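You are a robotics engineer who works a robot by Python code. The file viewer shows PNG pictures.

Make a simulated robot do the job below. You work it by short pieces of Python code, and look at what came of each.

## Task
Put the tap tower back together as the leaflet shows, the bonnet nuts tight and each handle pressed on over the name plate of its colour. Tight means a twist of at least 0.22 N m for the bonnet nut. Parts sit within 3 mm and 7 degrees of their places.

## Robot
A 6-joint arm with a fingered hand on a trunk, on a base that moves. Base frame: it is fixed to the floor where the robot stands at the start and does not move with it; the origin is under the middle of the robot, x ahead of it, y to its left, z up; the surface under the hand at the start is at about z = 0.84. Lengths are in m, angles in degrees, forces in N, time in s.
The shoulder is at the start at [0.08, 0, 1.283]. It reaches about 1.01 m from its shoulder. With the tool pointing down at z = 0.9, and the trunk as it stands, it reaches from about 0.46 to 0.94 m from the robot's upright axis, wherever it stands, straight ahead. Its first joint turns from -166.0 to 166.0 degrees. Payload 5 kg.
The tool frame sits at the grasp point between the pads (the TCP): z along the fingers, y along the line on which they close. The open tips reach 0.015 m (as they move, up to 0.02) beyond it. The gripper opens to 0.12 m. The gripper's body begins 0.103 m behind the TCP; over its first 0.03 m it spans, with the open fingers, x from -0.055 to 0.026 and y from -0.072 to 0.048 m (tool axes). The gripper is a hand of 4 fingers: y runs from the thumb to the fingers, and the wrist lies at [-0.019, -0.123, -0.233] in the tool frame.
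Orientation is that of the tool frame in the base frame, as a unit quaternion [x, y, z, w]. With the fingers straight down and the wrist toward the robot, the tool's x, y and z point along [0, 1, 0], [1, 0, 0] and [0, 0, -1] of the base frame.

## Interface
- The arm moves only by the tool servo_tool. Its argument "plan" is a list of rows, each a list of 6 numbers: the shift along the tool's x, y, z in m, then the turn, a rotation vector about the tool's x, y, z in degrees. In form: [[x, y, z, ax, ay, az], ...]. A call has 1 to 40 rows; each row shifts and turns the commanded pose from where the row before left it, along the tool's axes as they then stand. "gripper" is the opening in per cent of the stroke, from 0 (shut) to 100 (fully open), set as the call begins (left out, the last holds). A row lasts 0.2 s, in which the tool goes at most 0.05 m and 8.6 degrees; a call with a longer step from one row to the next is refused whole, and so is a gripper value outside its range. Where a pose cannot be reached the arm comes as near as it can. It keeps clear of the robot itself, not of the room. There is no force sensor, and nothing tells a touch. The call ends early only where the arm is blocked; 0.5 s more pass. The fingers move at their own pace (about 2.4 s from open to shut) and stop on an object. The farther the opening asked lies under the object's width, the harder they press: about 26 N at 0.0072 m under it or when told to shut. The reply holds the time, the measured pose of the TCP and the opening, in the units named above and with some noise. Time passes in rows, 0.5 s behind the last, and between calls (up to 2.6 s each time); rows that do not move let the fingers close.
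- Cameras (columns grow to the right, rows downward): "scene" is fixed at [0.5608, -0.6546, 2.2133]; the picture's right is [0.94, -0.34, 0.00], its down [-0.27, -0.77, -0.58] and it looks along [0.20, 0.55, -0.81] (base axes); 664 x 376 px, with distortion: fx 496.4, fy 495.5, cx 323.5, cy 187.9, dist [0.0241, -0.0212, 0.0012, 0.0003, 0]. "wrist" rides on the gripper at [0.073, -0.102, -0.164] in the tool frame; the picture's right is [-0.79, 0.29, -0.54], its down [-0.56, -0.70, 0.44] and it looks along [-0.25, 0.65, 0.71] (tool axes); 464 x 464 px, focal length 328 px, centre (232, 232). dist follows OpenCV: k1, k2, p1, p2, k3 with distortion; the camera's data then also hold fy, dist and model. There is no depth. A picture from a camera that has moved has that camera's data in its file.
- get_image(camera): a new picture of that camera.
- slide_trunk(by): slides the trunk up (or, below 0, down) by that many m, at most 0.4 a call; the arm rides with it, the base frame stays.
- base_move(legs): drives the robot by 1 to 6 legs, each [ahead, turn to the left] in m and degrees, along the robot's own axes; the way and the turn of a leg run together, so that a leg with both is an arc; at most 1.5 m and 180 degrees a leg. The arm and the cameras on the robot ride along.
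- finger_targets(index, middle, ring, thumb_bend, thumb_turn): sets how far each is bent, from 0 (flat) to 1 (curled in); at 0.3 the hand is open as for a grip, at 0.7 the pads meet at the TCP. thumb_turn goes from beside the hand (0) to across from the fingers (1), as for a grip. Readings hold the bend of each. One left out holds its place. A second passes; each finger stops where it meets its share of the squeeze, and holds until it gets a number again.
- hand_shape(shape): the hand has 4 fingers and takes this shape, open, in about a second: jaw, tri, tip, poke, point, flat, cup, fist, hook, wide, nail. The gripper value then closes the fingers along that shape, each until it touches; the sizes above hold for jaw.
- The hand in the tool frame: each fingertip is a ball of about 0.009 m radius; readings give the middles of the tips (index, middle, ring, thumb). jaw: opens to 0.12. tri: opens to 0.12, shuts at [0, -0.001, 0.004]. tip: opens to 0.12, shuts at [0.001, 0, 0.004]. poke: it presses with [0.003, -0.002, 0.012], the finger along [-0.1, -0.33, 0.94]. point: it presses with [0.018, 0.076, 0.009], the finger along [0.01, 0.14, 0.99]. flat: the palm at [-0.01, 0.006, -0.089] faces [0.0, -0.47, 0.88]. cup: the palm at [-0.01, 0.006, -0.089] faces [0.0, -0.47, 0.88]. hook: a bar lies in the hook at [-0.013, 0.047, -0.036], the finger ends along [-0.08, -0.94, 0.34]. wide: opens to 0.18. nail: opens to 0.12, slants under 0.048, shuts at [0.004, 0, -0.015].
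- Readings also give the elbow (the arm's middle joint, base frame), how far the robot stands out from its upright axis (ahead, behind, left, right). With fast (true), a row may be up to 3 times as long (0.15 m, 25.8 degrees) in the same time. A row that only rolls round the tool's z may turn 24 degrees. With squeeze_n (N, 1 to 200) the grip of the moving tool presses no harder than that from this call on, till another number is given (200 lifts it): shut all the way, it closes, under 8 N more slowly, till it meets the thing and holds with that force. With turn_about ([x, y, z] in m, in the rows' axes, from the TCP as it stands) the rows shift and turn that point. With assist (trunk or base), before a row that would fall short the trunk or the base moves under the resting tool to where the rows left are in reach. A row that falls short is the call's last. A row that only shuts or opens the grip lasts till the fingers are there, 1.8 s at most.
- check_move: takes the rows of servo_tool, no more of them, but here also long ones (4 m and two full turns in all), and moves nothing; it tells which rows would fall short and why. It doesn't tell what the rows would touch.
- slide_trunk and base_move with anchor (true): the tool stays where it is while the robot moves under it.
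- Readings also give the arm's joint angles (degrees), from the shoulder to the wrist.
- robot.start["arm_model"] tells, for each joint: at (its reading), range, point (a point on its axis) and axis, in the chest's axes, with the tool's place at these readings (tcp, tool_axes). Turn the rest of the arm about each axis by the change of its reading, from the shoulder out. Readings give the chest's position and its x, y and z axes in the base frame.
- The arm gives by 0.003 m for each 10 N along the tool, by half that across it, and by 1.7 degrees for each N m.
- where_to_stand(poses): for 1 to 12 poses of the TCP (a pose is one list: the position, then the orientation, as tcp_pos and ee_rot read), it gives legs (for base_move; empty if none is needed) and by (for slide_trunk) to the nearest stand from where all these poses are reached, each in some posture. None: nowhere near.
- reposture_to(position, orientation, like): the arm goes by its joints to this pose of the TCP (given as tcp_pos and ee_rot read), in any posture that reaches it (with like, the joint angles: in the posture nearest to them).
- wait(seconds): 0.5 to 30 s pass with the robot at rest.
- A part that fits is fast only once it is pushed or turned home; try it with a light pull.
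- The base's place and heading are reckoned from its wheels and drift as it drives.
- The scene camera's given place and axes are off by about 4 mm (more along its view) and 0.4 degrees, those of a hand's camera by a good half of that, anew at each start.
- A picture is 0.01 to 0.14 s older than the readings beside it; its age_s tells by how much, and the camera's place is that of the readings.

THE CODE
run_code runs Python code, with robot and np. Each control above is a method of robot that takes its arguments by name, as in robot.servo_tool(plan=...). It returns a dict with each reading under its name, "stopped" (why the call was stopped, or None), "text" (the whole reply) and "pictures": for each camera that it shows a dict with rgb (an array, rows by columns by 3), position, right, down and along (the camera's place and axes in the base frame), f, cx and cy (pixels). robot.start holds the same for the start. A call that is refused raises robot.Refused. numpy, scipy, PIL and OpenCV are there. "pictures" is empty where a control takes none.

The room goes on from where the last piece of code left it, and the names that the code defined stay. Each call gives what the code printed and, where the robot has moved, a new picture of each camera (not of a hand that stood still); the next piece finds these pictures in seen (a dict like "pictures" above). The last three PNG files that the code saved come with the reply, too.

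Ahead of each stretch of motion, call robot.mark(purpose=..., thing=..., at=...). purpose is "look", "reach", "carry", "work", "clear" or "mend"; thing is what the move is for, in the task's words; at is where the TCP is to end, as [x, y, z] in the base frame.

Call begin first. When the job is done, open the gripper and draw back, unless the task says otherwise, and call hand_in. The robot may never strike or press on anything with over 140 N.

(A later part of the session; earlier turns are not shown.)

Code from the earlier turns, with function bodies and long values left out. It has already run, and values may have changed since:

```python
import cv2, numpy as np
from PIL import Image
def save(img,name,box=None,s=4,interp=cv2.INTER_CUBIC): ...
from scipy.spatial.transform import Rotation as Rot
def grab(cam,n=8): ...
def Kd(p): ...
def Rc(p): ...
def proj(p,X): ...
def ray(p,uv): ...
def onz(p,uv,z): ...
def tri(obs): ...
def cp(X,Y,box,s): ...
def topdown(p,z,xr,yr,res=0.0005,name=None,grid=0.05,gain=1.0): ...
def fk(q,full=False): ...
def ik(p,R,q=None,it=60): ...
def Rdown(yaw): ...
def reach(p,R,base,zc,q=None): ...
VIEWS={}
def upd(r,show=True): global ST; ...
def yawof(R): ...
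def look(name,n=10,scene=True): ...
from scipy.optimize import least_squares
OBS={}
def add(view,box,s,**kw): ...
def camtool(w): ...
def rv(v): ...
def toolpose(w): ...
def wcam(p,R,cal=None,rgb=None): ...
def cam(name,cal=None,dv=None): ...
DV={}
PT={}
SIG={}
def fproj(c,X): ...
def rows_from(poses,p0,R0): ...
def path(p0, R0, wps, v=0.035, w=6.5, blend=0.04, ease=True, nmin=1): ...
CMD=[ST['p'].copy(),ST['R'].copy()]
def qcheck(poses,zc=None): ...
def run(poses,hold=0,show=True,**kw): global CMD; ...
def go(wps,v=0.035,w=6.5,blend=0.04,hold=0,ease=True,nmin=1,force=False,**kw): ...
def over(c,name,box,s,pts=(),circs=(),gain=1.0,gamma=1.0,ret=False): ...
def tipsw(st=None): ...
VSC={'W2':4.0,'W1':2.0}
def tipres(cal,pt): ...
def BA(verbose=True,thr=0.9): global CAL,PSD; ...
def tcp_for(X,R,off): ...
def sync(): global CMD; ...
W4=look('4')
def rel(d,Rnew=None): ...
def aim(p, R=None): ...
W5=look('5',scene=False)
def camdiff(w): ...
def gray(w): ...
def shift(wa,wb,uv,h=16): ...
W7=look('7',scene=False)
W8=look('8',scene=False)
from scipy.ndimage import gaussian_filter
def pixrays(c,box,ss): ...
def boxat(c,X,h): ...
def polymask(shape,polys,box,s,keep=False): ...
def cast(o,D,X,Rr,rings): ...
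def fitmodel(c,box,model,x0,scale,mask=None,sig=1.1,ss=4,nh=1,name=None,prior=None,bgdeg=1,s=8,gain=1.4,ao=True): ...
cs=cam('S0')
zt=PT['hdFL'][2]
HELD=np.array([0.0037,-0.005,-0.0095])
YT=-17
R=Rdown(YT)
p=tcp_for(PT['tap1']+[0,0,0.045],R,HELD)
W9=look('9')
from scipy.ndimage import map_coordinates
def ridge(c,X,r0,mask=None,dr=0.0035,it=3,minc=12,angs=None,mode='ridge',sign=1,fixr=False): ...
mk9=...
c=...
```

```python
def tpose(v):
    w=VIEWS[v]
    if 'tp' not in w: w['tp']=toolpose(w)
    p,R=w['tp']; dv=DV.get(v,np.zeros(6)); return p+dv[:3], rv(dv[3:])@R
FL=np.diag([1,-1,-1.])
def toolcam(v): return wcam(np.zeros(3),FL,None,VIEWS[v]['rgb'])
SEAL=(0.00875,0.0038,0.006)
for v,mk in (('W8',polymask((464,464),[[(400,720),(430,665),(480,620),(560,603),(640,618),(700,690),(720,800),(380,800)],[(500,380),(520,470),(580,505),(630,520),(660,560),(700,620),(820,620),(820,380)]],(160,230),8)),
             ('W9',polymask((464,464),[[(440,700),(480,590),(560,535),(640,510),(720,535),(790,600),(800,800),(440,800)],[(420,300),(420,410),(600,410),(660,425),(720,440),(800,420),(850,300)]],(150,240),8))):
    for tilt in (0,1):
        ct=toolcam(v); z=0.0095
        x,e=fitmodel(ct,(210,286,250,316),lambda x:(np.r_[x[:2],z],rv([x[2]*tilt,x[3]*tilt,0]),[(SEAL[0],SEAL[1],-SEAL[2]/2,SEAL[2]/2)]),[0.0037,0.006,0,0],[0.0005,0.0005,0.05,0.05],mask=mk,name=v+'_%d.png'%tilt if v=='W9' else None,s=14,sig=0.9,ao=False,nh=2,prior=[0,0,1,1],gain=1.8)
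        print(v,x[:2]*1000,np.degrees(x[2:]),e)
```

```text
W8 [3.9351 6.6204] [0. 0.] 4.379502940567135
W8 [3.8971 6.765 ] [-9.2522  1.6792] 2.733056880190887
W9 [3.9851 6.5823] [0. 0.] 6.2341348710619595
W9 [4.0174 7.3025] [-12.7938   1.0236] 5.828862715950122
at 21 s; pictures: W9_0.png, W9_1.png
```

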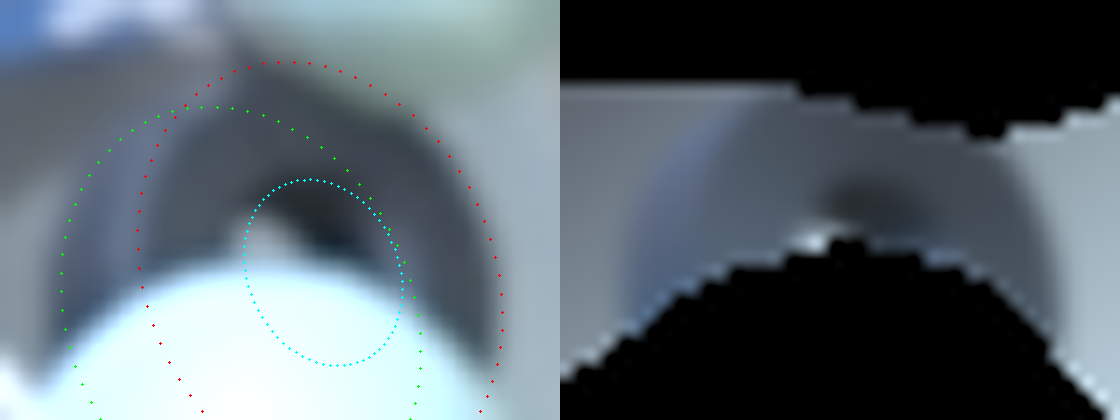

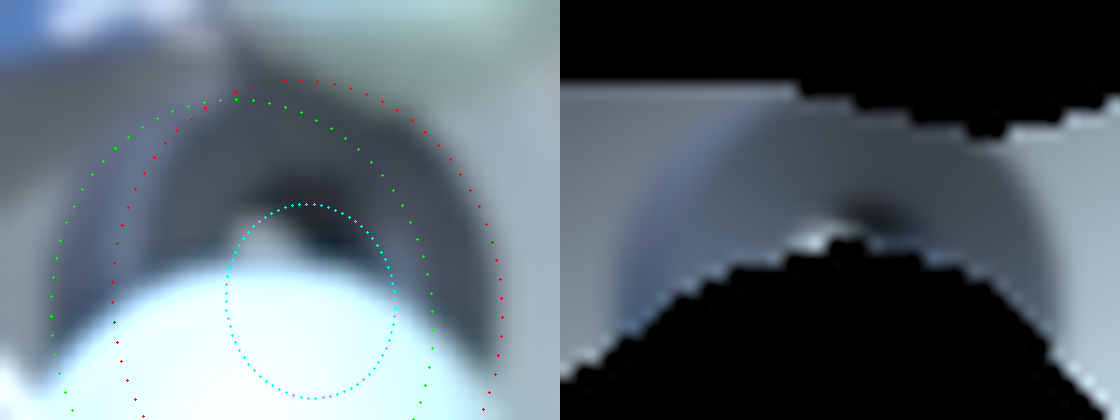

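```python
PAIRS=[]
for st,dp,dr in ((W4['st'],(-1.1,1.1,-1.1),(0.25,-0.26,0.28)),(W5['st'],(1.2,0.9,-0.6),(0.51,-0.02,0.15)),(W8['st'],(-0.1,1.4,0.1),(0.11,0.2,0.21)),(W9['st'],(0.8,3.6,-2.2),(-0.14,0.18,0.17))):
    w=[x for x in (W4,W5,W8,W9) if x['st'] is st][0]
    PAIRS.append([st['p']-np.array(dp)/1000,rv(-np.radians(dr))@st['R'],st['p']+0.5*camdiff(w)[0]/1000,st['R']])
def refit():
    global CMD
    P=PAIRS[-40:]; c0=np.mean([a[0] for a in P],0)
    def f(x):
        Rd=rv(x[3:]); return np.concatenate([np.r_[(Rd@(a[0]-c0)+c0+x[:3]-a[2])/0.0007,Rot.from_matrix(Rd@a[1]@a[3].T).as_rotvec()/np.radians(0.25)] for a in P])
    x=least_squares(f,np.zeros(6),loss='soft_l1').x; Rd=rv(x[3:])
    for a in PAIRS: a[0]=Rd@(a[0]-c0)+c0+x[:3]; a[1]=Rd@a[1]
    CMD=[Rd@(CMD[0]-c0)+c0+x[:3],Rd@CMD[1]]
    return x
print(refit()); print(CMD[0],ST['p'],tpose('W9')[0])
def look(name,n=10,scene=False,free=True):
    w=grab('wrist',n); w['st']=ST; VIEWS['W'+name]=w; w['cmd']=[CMD[0].copy(),CMD[1].copy()]
    d=camdiff(w)[0]/1000; p,R=toolpose(w); p=p+0.5*d
    if free:
        PAIRS.append([CMD[0].copy(),CMD[1].copy(),p.copy(),ST['R']]); refit(); w['cmd']=[CMD[0].copy(),CMD[1].copy()]
        p=0.5*p+0.5*CMD[0]
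    w['tp']=(p,R); VSC['W'+name]=2.0
    print('  look',name,'fused-cmd',(1000*(w['tp'][0]-CMD[0])).round(1),'cam-tcp',(d*1000).round(1))
    if scene:
        s=grab('scene',4); s['st']=ST; VIEWS['S'+name]=s
    return w
HELD=np.array([0.0035,-0.006,-0.0085])
p9,R9=tpose('W9'); X=ridge(cam('W9'),PT['tap1'],0.0113,mk9)[0]
d=X+[0,0,0.003+0.006]-(p9+R9@HELD); print(d)
go([rel(d,Rdown(YT))],v=0.012,hold=1)
W10=look('10',scene=True); c=cam('W10'); p,R=tpose('W10'); Xs=p+R@HELD
over(c,'a.png',(180,255,270,345),12,circs=[(PT['tap1'],0.0113),(Xs+[0,0,0.003],0.00875),(Xs-[0,0,0.003],0.00875)],gain=1.2,gamma=0.8)
over(cam('S10'),'b.png',(290,205,340,255),16,circs=[(PT['tap1'],0.0113),(Xs+[0,0,0.003],0.00875)],gain=1.2,gamma=0.8)
```

```text
[ 0.0003  0.0016 -0.0011  0.0025 -0.      0.0024]
[ 0.7434 -0.0174  1.109 ] [ 0.7429 -0.0151  1.1089] [ 0.7431 -0.0152  1.1091]
[-0.0008 -0.003  -0.0332]
t 22.6 stop None tcp [ 0.7417 -0.0213  1.075 ] yaw -16.8 z [-0.0032 -0.0024 -1.    ] w 0.0084 q [61.2, 16.5, 0.0, 116.7, 3.2, -96.5, -4.0] zc 1.4828
  rows 6 meas-cmd mm [-1.  -0.9 -0.8] deg [-0.14  0.18  0.17] tips [0.005, 0.011, -0.0138] [0.0029, -0.019, -0.0159]
  look 10 fused-cmd [-0.2 -0.3 -0.3] cam-tcp [ 0.6 -0.2 -0.6]
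at 23 s; pictures: scene, wrist, a.png, b.png
```

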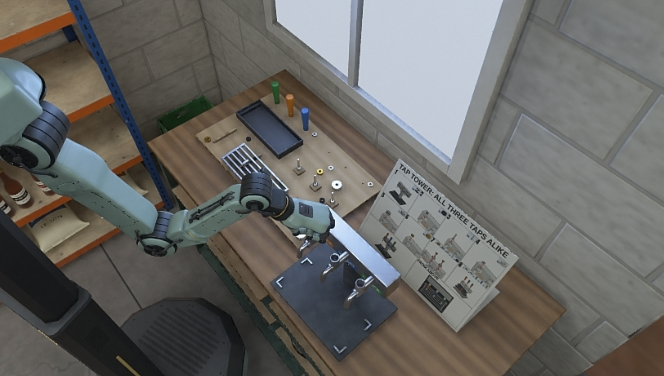

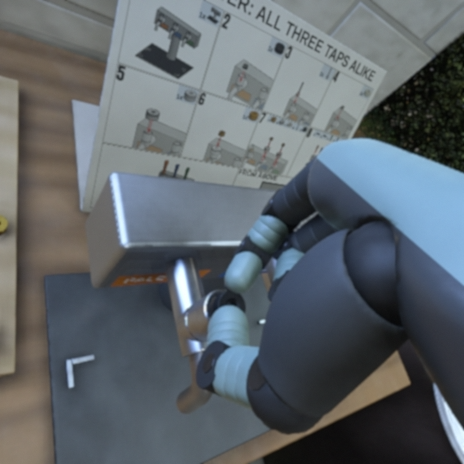

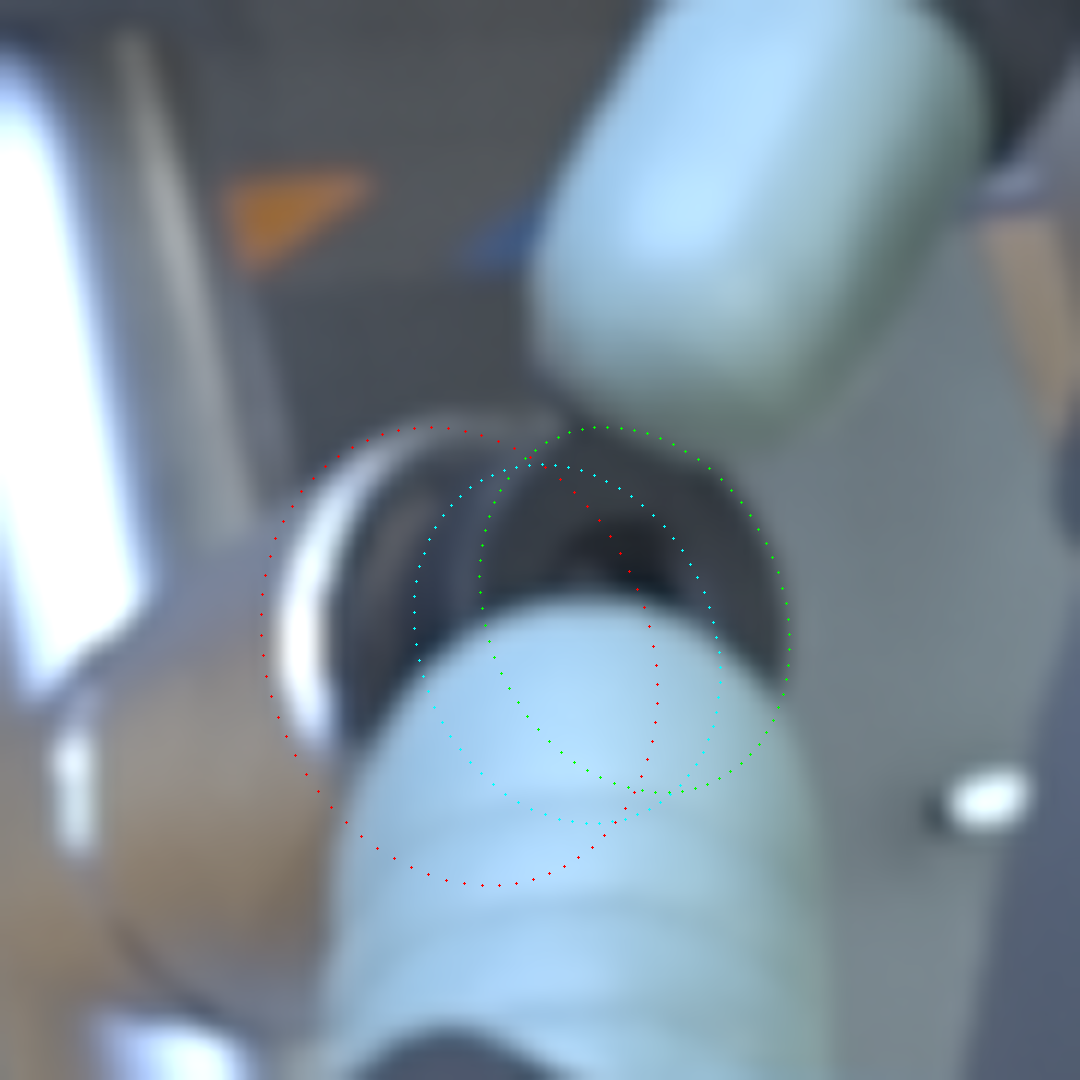

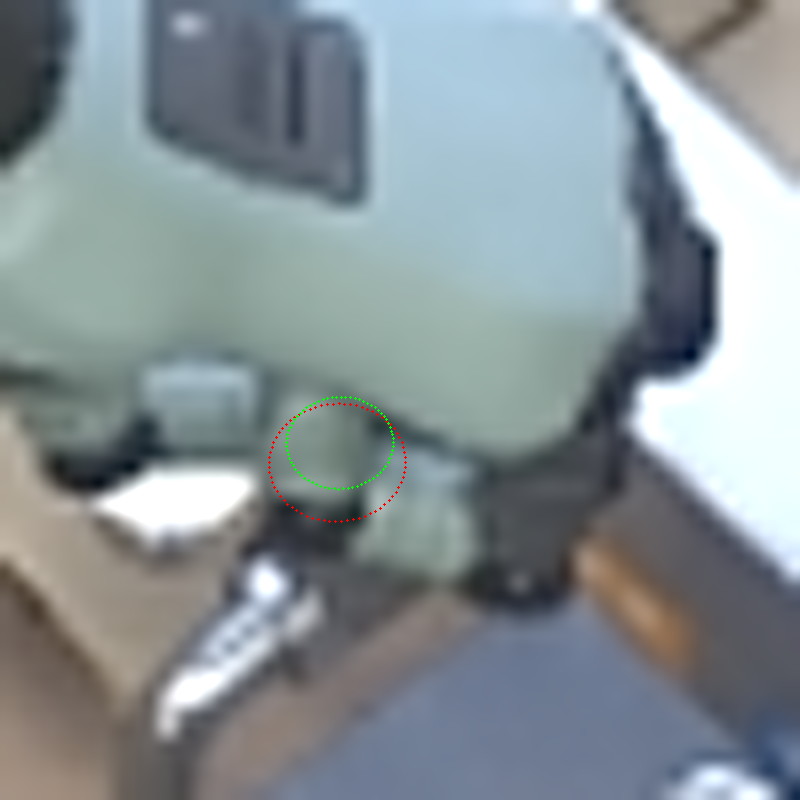

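```python
for w,pr in zip((W4,W5,W8,W9),PAIRS[:4]):
    w['tp']=(0.5*pr[0]+0.5*pr[2],toolpose(w)[1])
for v in ('W0','W1','W2','W3'):
    w=VIEWS[v]; p,R=toolpose(w); w['tp']=(p+0.5*camdiff(w)[0]/1000,R)
DV.clear()
mk10=polymask((464,464),[[(330,1080),(335,800),(400,690),(420,560),(480,470),(540,440),(560,380),(1080,380),(1080,1080)]],(180,255),12)
c=cam('W10'); X,r,n,e,pts=ridge(c,PT['tap1']+[0,-0.002,0],0.0113,mk10,dr=0.0025,fixr=True,minc=6); print(X,n,e)
over(c,'a.png',(190,275,260,335),15,pts=list(pts),circs=[(X,0.0113)],gain=1.3,gamma=0.8)
OBS[('W10','tap1')]=fproj(c,X)[0]; SIG[('W10','tap1')]=0.4
def track(va,vb,k,h=10):
    ca,cb=cam(va),cam(vb); ua=OBS[(va,k)]; ub=fproj(cb,PT[k])[0]+ua-fproj(ca,PT[k])[0]
    a=gray(VIEWS[va]); b=gray(VIEWS[vb]); x0,y0=max(0,int(ua[0])-h),max(0,int(ua[1])-h); t=a[y0:y0+2*h,x0:x0+2*h]
    sc=np.linalg.norm(PT[k]-ca['position'])/np.linalg.norm(PT[k]-cb['position']); l=ua-[x0,y0]
    M=np.array([[sc,0,ub[0]-sc*l[0]],[0,sc,ub[1]-sc*l[1]]],np.float32)
    cc,M=cv2.findTransformECC(t,b,M,cv2.MOTION_AFFINE,(3,100,1e-5),None,1)
    u=M@np.r_[l,1]; return u,cc,u-ub
for k in ('Lbl','plBL','hdFL','hdBL'):
    u,cc,d=track('W9','W10',k); print(k,u,cc,d); OBS[('W10',k)]=u; SIG[('W10',k)]=SIG.get(('W9',k),0.5)
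BA()
p,R=tpose('W10'); print(PT['tap1'],PSD['tap1'],DV['W10']*1000)
X=ridge(cam('W10'),PT['tap1'],0.0113,mk10,dr=0.0025,fixr=True,minc=6)[0]; print(X,'rim - seal',X-(p+R@HELD))
```

```text
[ 0.7379 -0.0151  1.0754] 19 0.15793189926064266
Lbl [ 66.3978 358.4711] 0.9972474917069026 [0.6288 0.155 ]
plBL [ 44.6355 275.9123] 0.9935936953318989 [1.2881 0.9317]
hdFL [125.1931 246.3957] 0.9950385874836798 [1.0046 0.2559]
hdBL [111.1174 172.4517] 0.9954605742803689 [0.6173 0.9009]
ht [ 0.0015  0.0024 -0.0001] +- [0.0009 0.0015 0.0017]
hr [0.0002 0.0017 0.0048] +- [0.0031 0.003  0.0022]
f 0.0029 +- 0.0048
k1 0.0056 +- 0.0058
st [-0.0075 -0.006  -0.0018] +- [0.0035 0.0037 0.0046]
sr [-0.0029  0.0066 -0.0045] +- [0.0019 0.0025 0.0027]
sf -0.0025 +- 0.0034
dr [-0.0005 -0.0002 -0.0063] +- [0.0011 0.0024 0.0034]
c [ 0.3546 -0.5885] +- [0.8661 0.8477]
rms 0.36 {('S0', 'plBL'): [2.5, -1.5], ('W1', 'Lfl'): [-0.6, -1.1], ('W1', 'plBL'): [-1.2, -0.3], ('W1', 'hdBL'): [-1.7, 0.3], ('W2', 'trFR'): [1.5, -0.3]}
[ 0.7374 -0.0146  1.076 ] [1.1806 1.1667 1.6874] [-0.0791  0.2005  0.0977  0.7327  0.4142 -0.0723]
[ 0.7374 -0.0146  1.076 ] rim - seal [-0.0001  0.0012 -0.0076]
at 23 s; pictures: a.png
```

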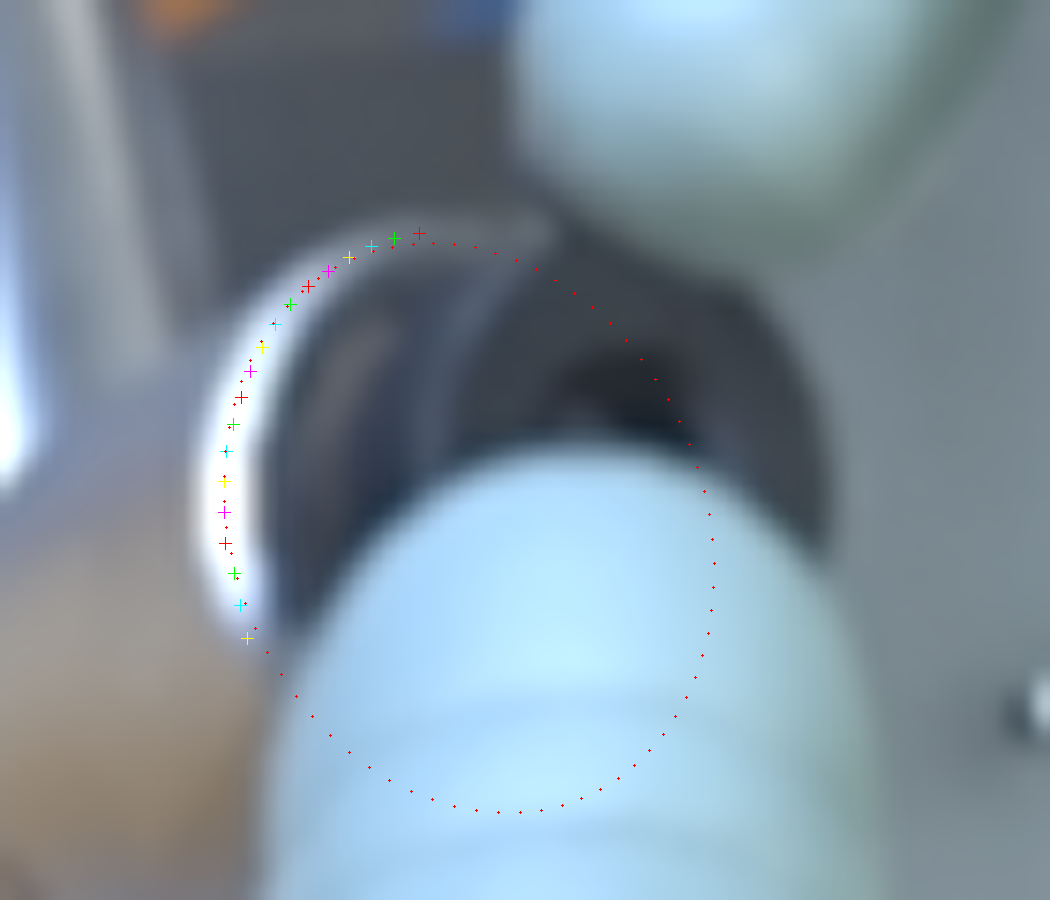

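```python
go([rel([-0.0001,0.0012,-0.0025]),rel([-0.0001,0.0012,-0.0056])],v=0.003,ease=False,hold=1)
W11=look('11',free=False); c=cam('W11'); p,R=tpose('W11'); Xs=p+R@HELD
over(c,'a.png',(190,265,265,335),15,circs=[(PT['tap1'],0.0113),(Xs+[0,0,0.003],0.00875),(Xs-[0,0,0.003],0.00875)],gain=1.4,gamma=0.8)
print('index',shift(W10,W11,(243,270),12),'thumb',shift(W10,W11,(225,335),12),'seal',shift(W10,W11,(236,299),7))
for k in ('Lbl','hdFL','hdBL'): print(k,shift(W10,W11,OBS[('W10',k)],10),fproj(cam('W10'),PT[k]-[-0.0001,0.0012,-0.0056])-fproj(cam('W10'),PT[k]))
```

```text
t 23.7 stop None tcp [ 0.7417 -0.0214  1.0706] yaw -16.8 z [-0.0028  0.0004 -1.    ] w 0.0089 q [61.2, 16.1, 0.0, 116.4, 3.2, -95.7, -4.0] zc 1.4831
  rows 3 meas-cmd mm [-0.6 -1.8  0.9] deg [-0.01  0.12  0.2 ] tips [0.0048, 0.0106, -0.0149] [0.0029, -0.019, -0.0159]
  look 11 fused-cmd [-0.9 -1.3  0.7] cam-tcp [-0.7  1.  -0.3]
index (array([ 0.1907, -0.0074], dtype=float32), 0.9988226088553973) thumb (array([0.5932, 0.9483], dtype=float32), 0.9973457010666029) seal (array([0.4294, 0.6562], dtype=float32), 0.9704793435546915)
Lbl (array([ 1.2739, -1.1673], dtype=float32), 0.9961688991800931) [[ 2.3603 -0.8093]]
hdFL (array([ 3.1722, -4.2282], dtype=float32), 0.9987894678789923) [[ 5.0991 -3.407 ]]
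hdBL (array([ 2.6775, -4.586 ], dtype=float32), 0.9944752343894941) [[ 4.4877 -4.3938]]
at 24 s; pictures: scene, wrist, a.png
```

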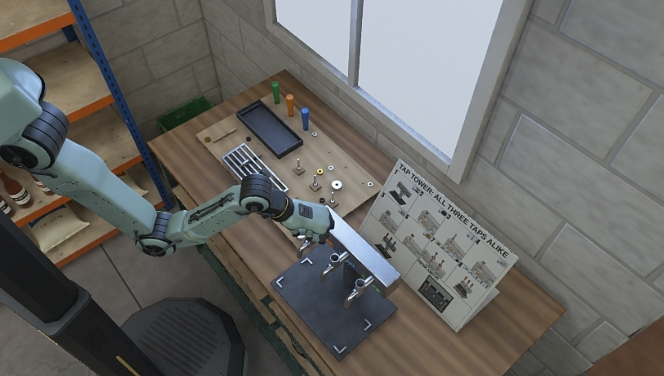

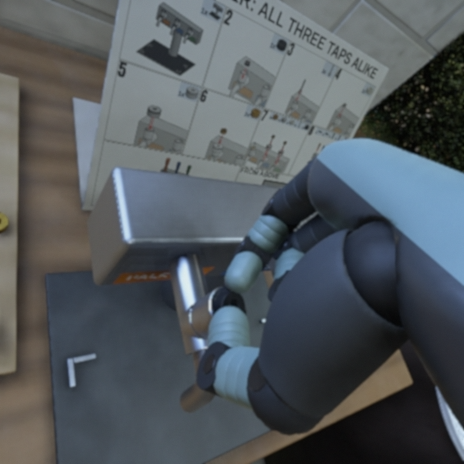

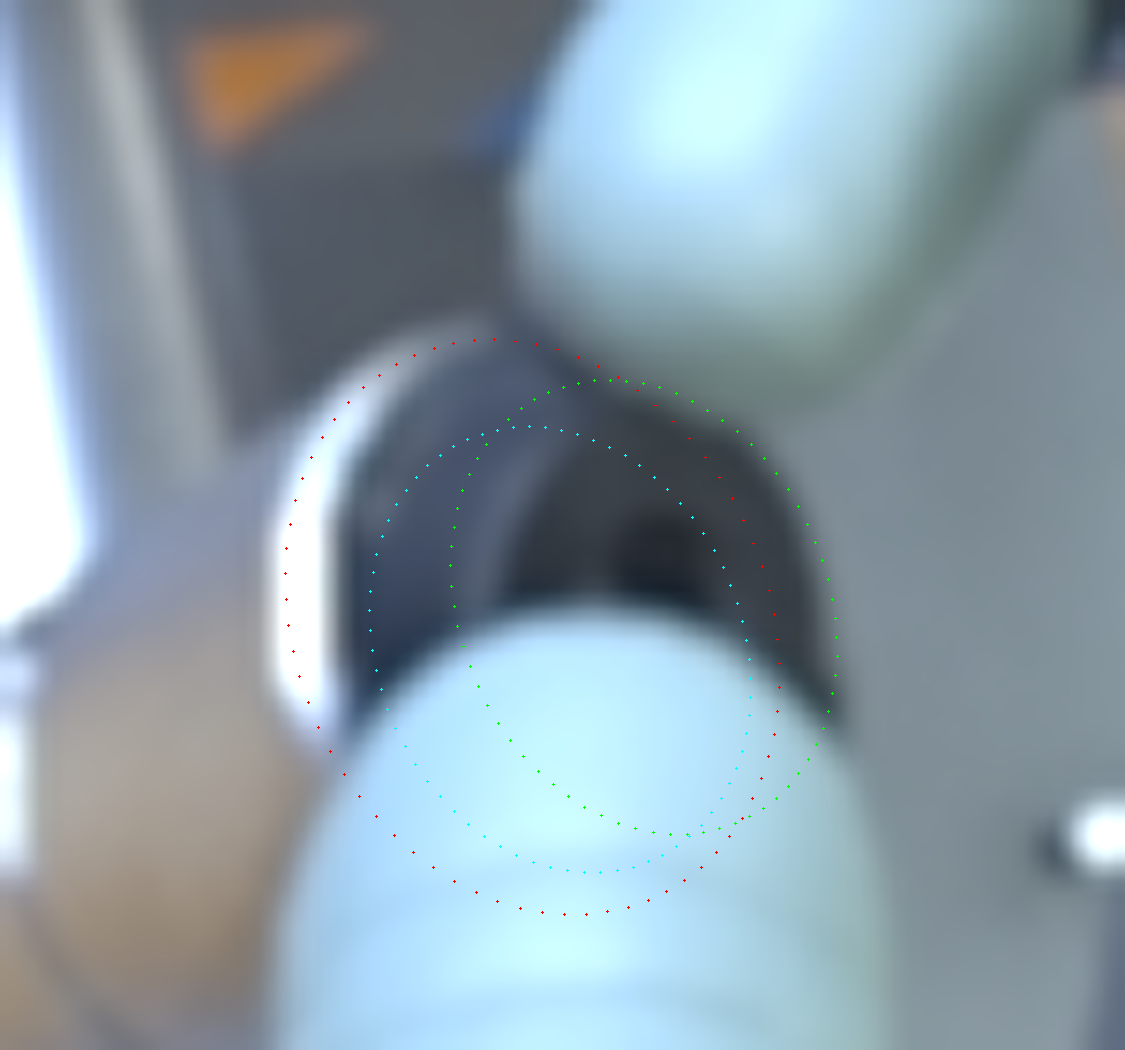

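```python
W11b=grab('wrist',30)
def side(ims,box,s,name,gain=1.0,gamma=1.0):
    Image.fromarray(np.hstack([over(dict(rgb=i),None,box,s,gain=gain,gamma=gamma,ret=True) for i in ims])).save(name)
side([W9['rgb'],W10['rgb'],W11b['rgb']],(202,278,252,322),12,'a.png',gain=2.6,gamma=1.0)
```

```text
at 24 s; pictures: a.png
```

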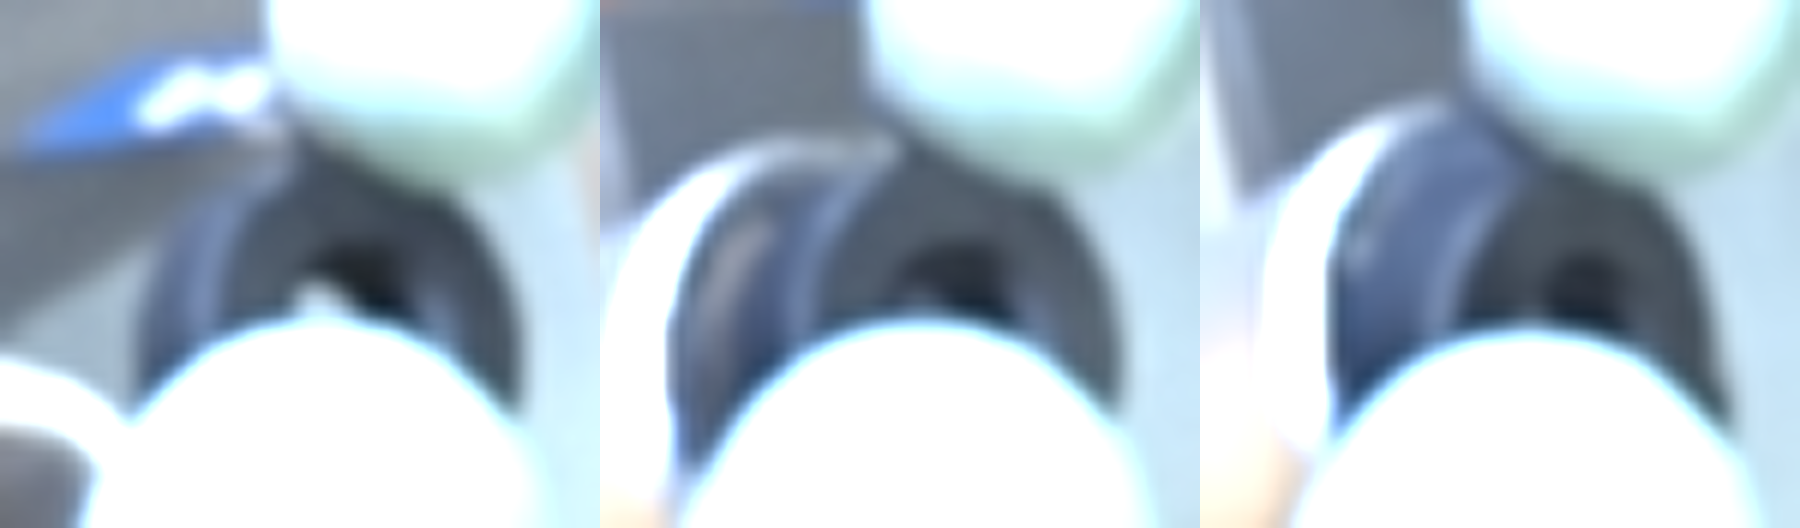

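```python
def fitcirc(c,groups,x0,z,prior=(0.02,0.02)):
    # groups: (uv list, radius, height along the axis); solves x,y,tilt_x,tilt_y
    def res(x):
        X=np.r_[x[:2]/1000,z]; Rr=rv(np.radians([x[2],x[3],0])); out=[]
        th=np.linspace(0,2*np.pi,720,endpoint=False)
        for uvs,r,h in groups:
            cu=fproj(c,X+np.c_[r*np.cos(th),r*np.sin(th),h+0*th]@Rr.T); cc=cu.mean(0)
            for u in uvs:
                dd=np.linalg.norm(cu-u,axis=1); k=dd.argmin(); t=cu[(k+1)%720]-cu[k-1]; n=np.array([t[1],-t[0]])/np.linalg.norm(t); out.append((u-cu[k])@n)
        return np.r_[out,prior[0]*x[2],prior[1]*x[3]]
    s=least_squares(res,x0,diff_step=None,x_scale=[1,1,5,5],jac='3-point'); return s.x,np.sqrt(np.mean(s.fun**2))
B=(202,278)
pk=lambda L,off: [np.array(cp(a-off,b,B,12)) for a,b in L]
g9=[(pk([(285,172),(245,220),(220,290),(470,215),(505,280),(522,350),(520,400)],0),0.0086,0.003),(pk([(165,250),(140,320),(138,380)],0),0.0086,-0.003)]
g10=[(pk([(900,165),(850,215),(820,300),(1060,205),(1105,280),(1122,360),(1118,405)],600),0.0086,0.003)]
g11=[(pk([(1530,170),(1480,230),(1455,300),(1660,200),(1700,270),(1720,350),(1733,410)],1200),0.0086,0.003)]
ims=[]
for v,g in (('W9',g9),('W10',g10),('W11',g11)):
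    ct=toolcam(v); x,e=fitcirc(ct,g,[3.5,6,0,0],0.0085); print(v,x,e); X=np.r_[x[:2]/1000,0.0085]; Rr=rv(np.radians([x[2],x[3],0]))
    ims.append(over(ct,None,(202,278,252,328),12,circs=[(X+Rr[:,2]*0.003,0.0086,Rr),(X-Rr[:,2]*0.003,0.0086,Rr),(X+Rr[:,2]*0.003,0.0038,Rr)],gain=2.2,ret=True))
Image.fromarray(np.hstack(ims)).save('a.png')
mk11=polymask((464,464),[[(280,1050),(290,880),(360,720),(370,520),(450,400),(490,340),(500,200),(1125,200),(1125,1050)]],(190,265),15)
c=cam('W11'); X,r,n,e,pts=ridge(c,PT['tap1'],0.0113,mk11,dr=0.0022,fixr=True,minc=6); p,R=tpose('W11'); print(X,n,e,'rim in tool',R.T@(X-p))
```

```text
W9 [  3.8036   6.3419 -10.8224  -3.3528] 0.4611417721612182
W10 [ 3.4437  6.1789 -3.8657 -2.4387] 0.10191249826492559
W11 [ 2.5438  6.1077  0.1054 -8.9671] 0.35486534528964775
[ 0.7373 -0.015   1.076 ] 12 0.10376469985527281 rim in tool [ 0.0044 -0.0056 -0.0056]
at 24 s; pictures: a.png
```

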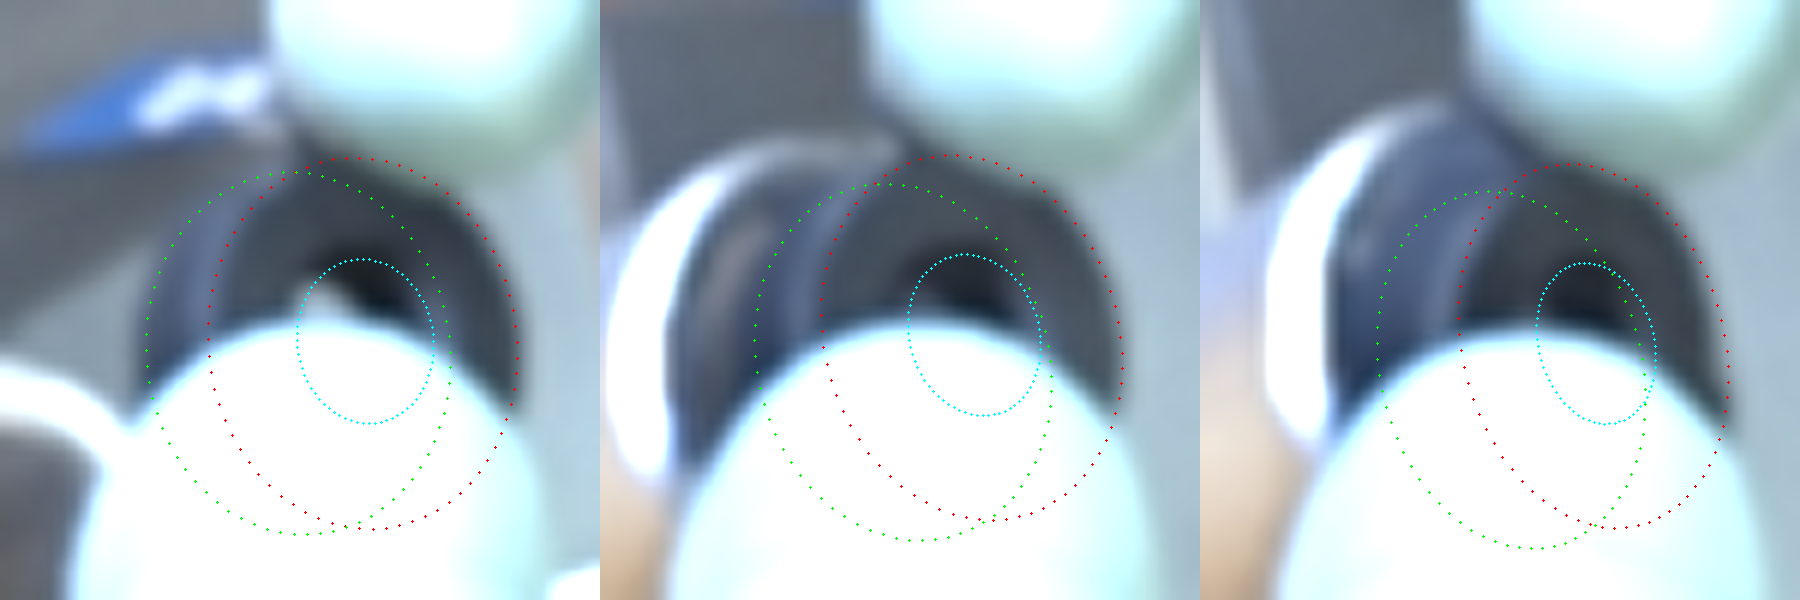

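```python
d=CMD[1]@np.array([0.0016,0.0005,0])+[0,0,0.001]
go([rel(d)],v=0.003,ease=False,hold=1)
W12=look('12',n=20,free=False)
for k in ('Lbl','hdFL','hdBL'): print(k,shift(W11,W12,OBS[('W10',k)],10),fproj(cam('W11'),PT[k]-d)-fproj(cam('W11'),PT[k]))
print('index',shift(W11,W12,(243,270),12),'thumb',shift(W11,W12,(225,335),12))
side([W10['rgb'],W11b['rgb'],W12['rgb']],(202,278,252,322),12,'a.png',gain=2.2,gamma=1.0)
c=cam('W12'); X,r,n,e,pts=ridge(c,PT['tap1'],0.0113,mk11,dr=0.002,fixr=True,minc=6); p,R=tpose('W12'); print(X,n,e,'rim in tool',R.T@(X-p))
```

```text
t 24.5 stop None tcp [ 0.7422 -0.0209  1.0718] yaw -16.8 z [-0.0028  0.0004 -1.    ] w 0.0084 q [61.0, 16.1, 0.0, 116.5, 3.0, -95.9, -3.8] zc 1.483
  rows 2 meas-cmd mm [-1.  -2.7  1.1] deg [-0.01  0.12  0.2 ] tips [0.005, 0.0114, -0.0134] [0.0029, -0.019, -0.0159]
  look 12 fused-cmd [-1.3 -2.   0.3] cam-tcp [-0.6  1.4 -1.5]
Lbl (array([1.0129, 0.3838], dtype=float32), 0.9976232143339728) [[0.9671 1.3995]]
hdFL (array([1.1152, 1.0761], dtype=float32), 0.9985532005101536) [[1.4059 2.8647]]
hdBL (array([1.0961, 1.3486], dtype=float32), 0.9969804107291614) [[1.3581 2.9403]]
index (array([0.5305, 0.6021], dtype=float32), 0.9967682306883917) thumb (array([-0.3389, -0.4283], dtype=float32), 0.9945869208937156)
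[ 0.7379 -0.0154  1.076 ] 3 0.023038724570358767 rim in tool [ 0.0034 -0.0053 -0.005 ]
at 24 s; pictures: scene, wrist, a.png
```

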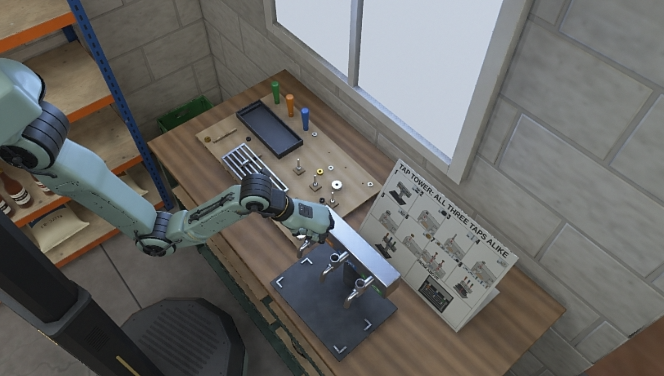

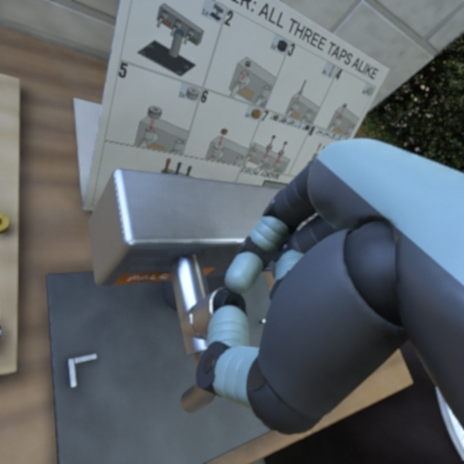

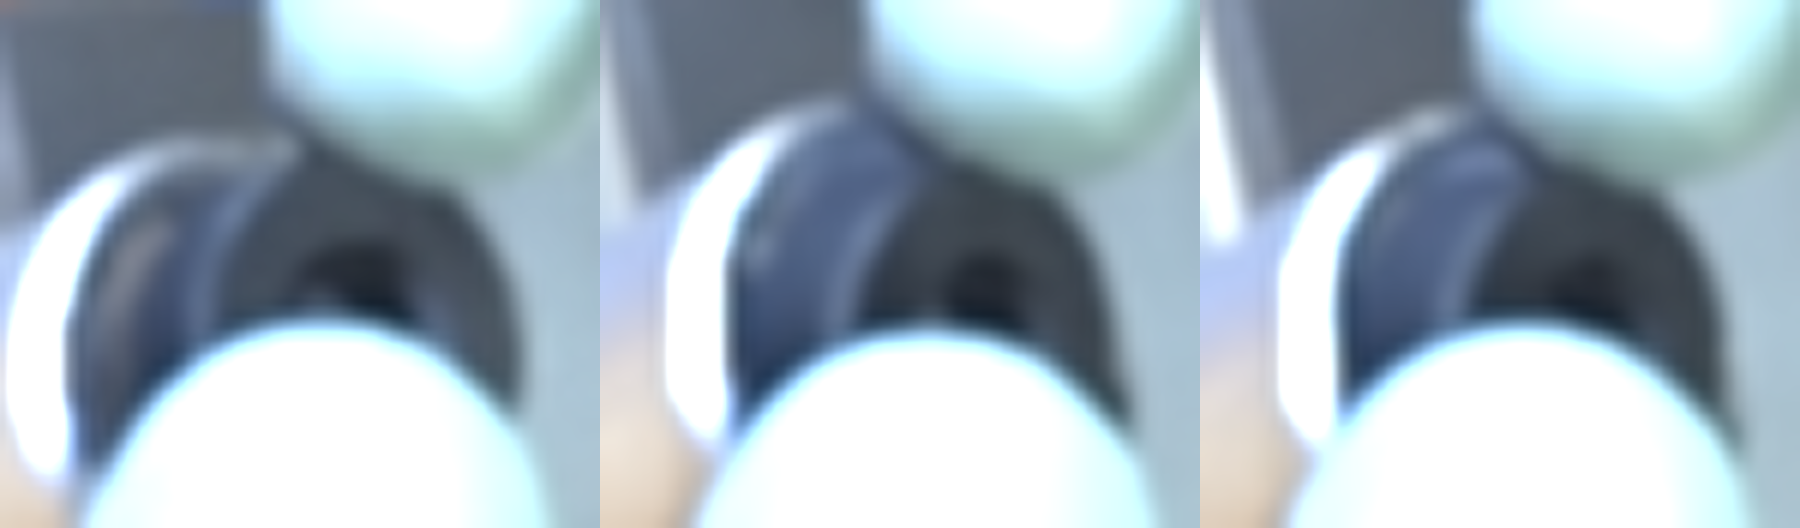

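```python
import time
t0=time.time(); Wb=grab('wrist',80); print(time.time()-t0)
def deconv(img,sig=1.1,k=0.004):
    h,w=img.shape[:2]; pad=16; a=np.pad(img,((pad,pad),(pad,pad),(0,0)),mode='reflect')
    fy=np.fft.fftfreq(a.shape[0])[:,None]; fx=np.fft.fftfreq(a.shape[1])[None]; G=np.exp(-2*np.pi**2*sig**2*(fx**2+fy**2))
    F=np.fft.fft2(a,axes=(0,1))*((G*(1+k))/(G*G+k))[...,None]; return np.real(np.fft.ifft2(F,axes=(0,1)))[pad:-pad,pad:-pad].astype(np.float32)
side([Wb['rgb'],deconv(Wb['rgb'],0.9,0.003),deconv(Wb['rgb'],1.2,0.003)],(202,276,252,324),12,'a.png',gain=2.0,gamma=0.9)
side([deconv(w['rgb'],1.0,0.02) for w in (W7,W9,W10)],(202,276,252,324),12,'b.png',gain=2.0,gamma=0.9)
```

```text
26.10529923439026
at 24 s; pictures: a.png, b.png
```

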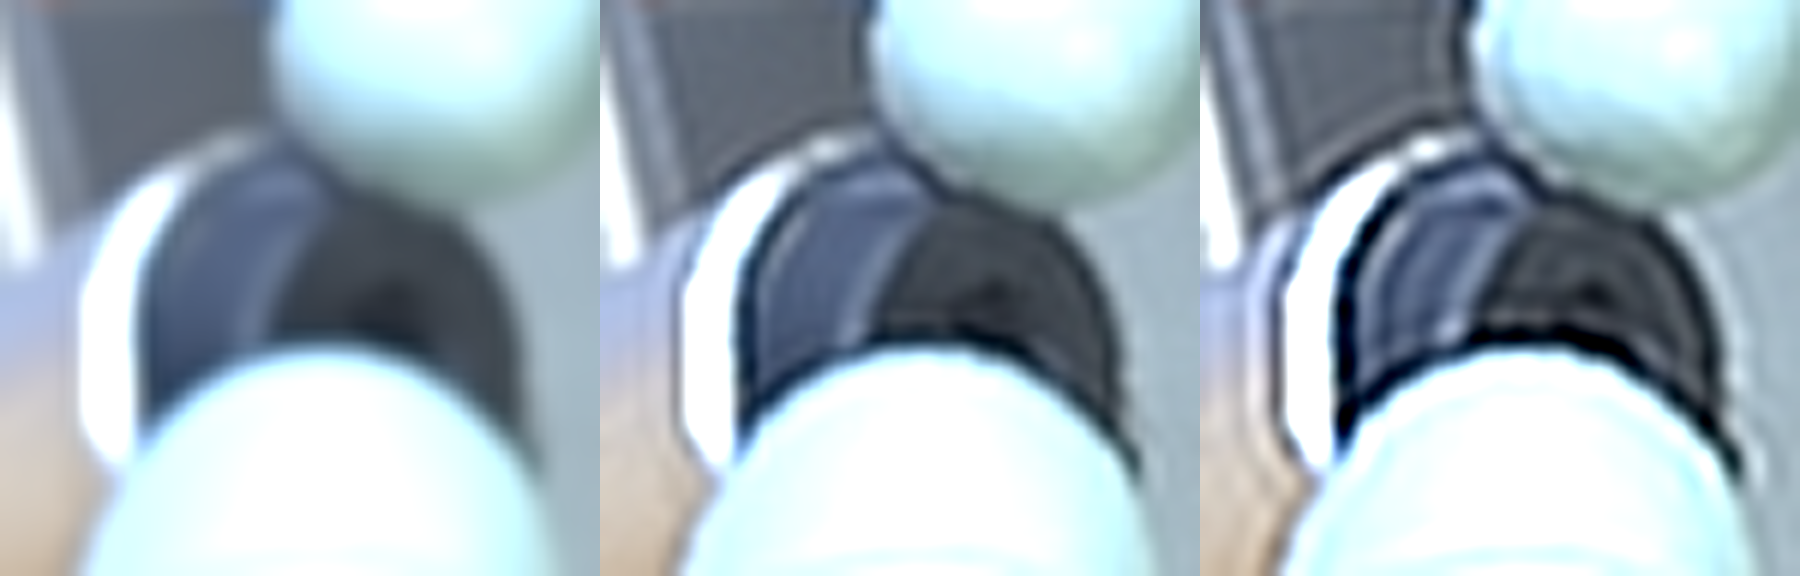

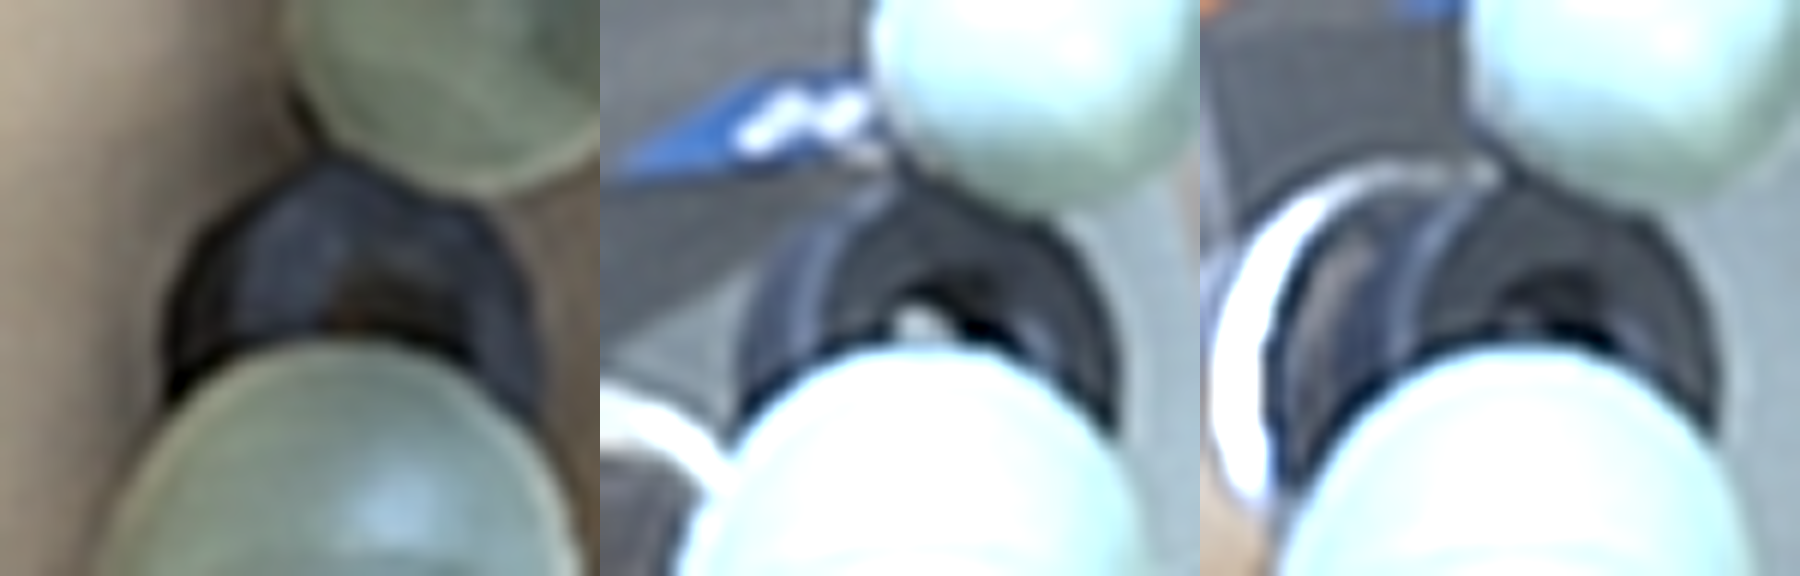

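```python
robot.mark(purpose='clear',thing='seal for the orange tap',at=[float(a) for a in CMD[0]])
run([],hold=1,gripper=17)
W13=look('13',n=12,free=False)
side([W12['rgb'],W13['rgb']],(195,262,265,332),12,'a.png',gain=1.8,gamma=0.9)
```

```text
t 25.8 stop None tcp [ 0.743  -0.0179  1.0714] yaw -16.8 z [-0.0032 -0.0024 -1.    ] w 0.0202 q [60.8, 16.1, 0.0, 116.5, 2.9, -95.8, -3.8] zc 1.483
  rows 1 meas-cmd mm [-0.2  0.3  0.7] deg [-0.17  0.15  0.2 ] tips [0.0034, 0.0193, -0.014] [0.0024, -0.0211, -0.0162]
  look 13 fused-cmd [-0.3  0.2 -0.3] cam-tcp [-0.1 -0.2 -2. ]
at 26 s; pictures: scene, wrist, a.png
```

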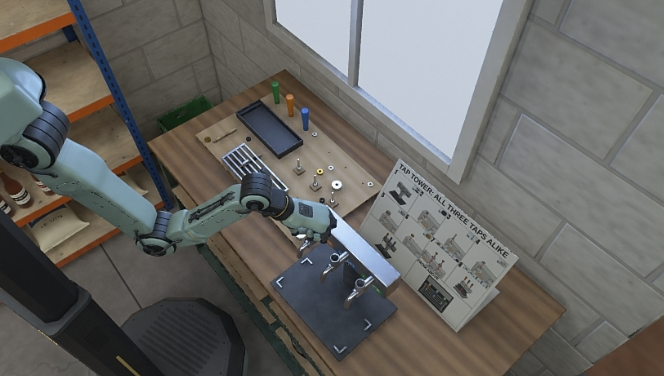

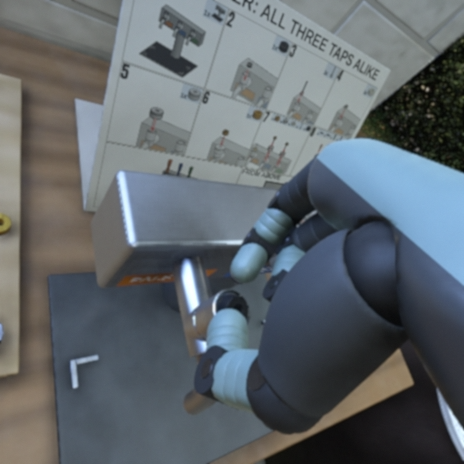

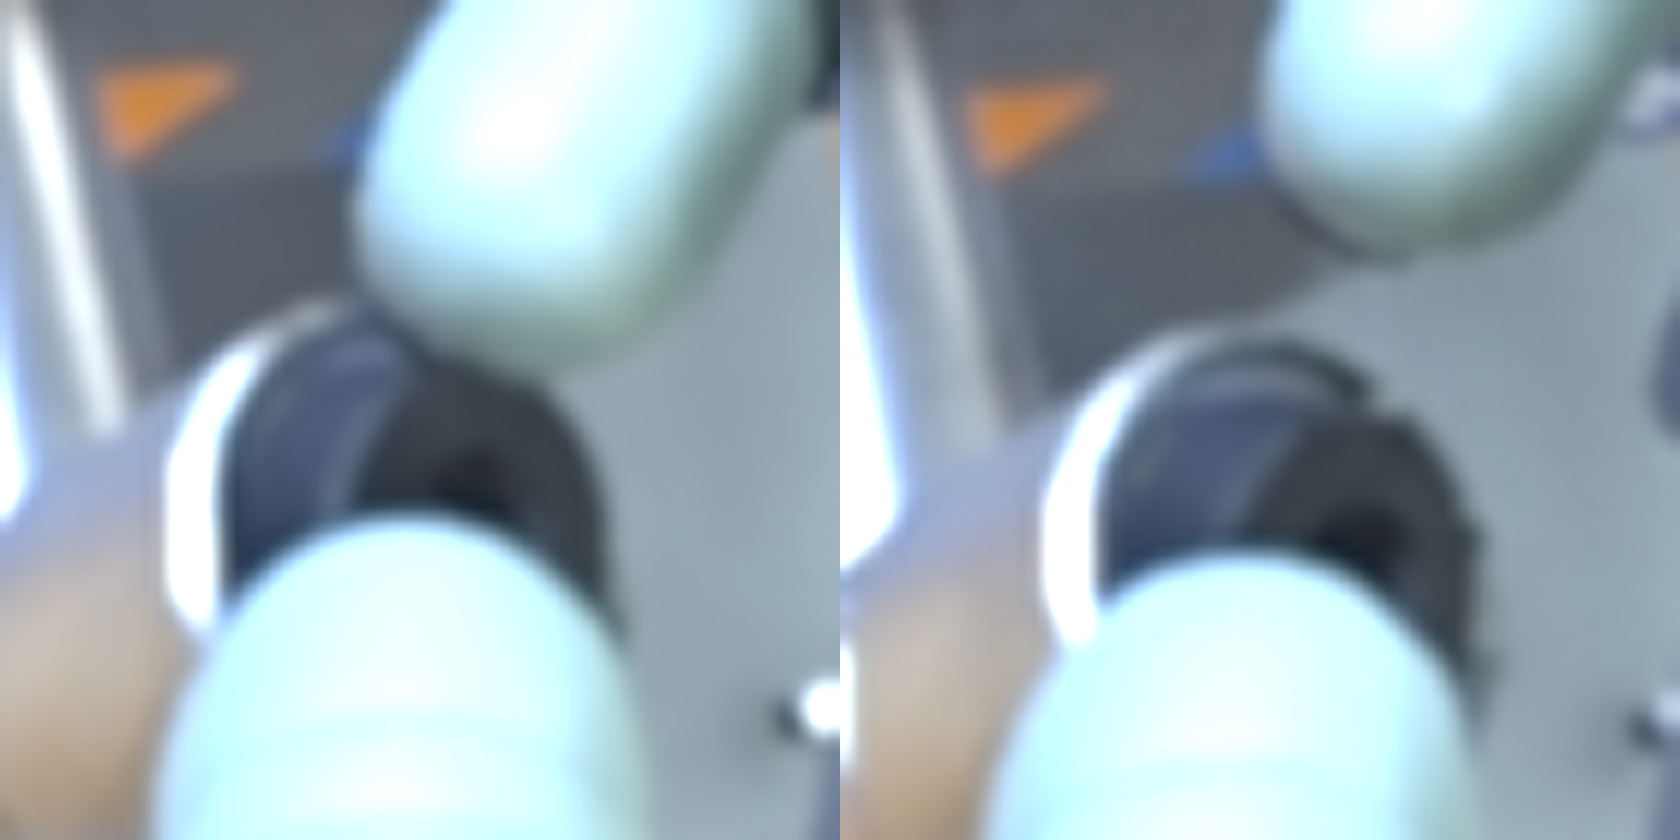

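```python
go([rel([0,0,0.0005]),rel([0,0,0.012])],v=0.004,ease=False,hold=1,gripper=36)
W14=look('14',n=16,scene=True)
c=cam('W14'); b=boxat(c,PT['tap1'],30)
Image.fromarray(np.hstack([over(c,None,b,14,gain=1.8,gamma=0.9,ret=True),over(dict(c,rgb=deconv(c['rgb'],1.0,0.012)),None,b,14,gain=1.8,gamma=0.9,circs=[(PT['tap1'],0.0113)],ret=True)])).save('a.png'); print(b)
```

```text
t 26.9 stop None tcp [ 0.7438 -0.018   1.082 ] yaw -16.8 z [-0.0032 -0.0024 -1.    ] w 0.043 q [60.8, 17.2, 0.0, 117.3, 2.9, -97.8, -3.6] zc 1.483
  rows 5 meas-cmd mm [ 0.6  0.2 -0.7] deg [-0.17  0.15  0.2 ] tips [0.002, 0.0303, -0.0146] [0.0025, -0.0318, -0.0158]
  look 14 fused-cmd [ 0.2  0.1 -0.3] cam-tcp [ 0.2 -0.1 -0.5]
(188, 285, 248, 345)
at 27 s; pictures: scene, wrist, a.png
```

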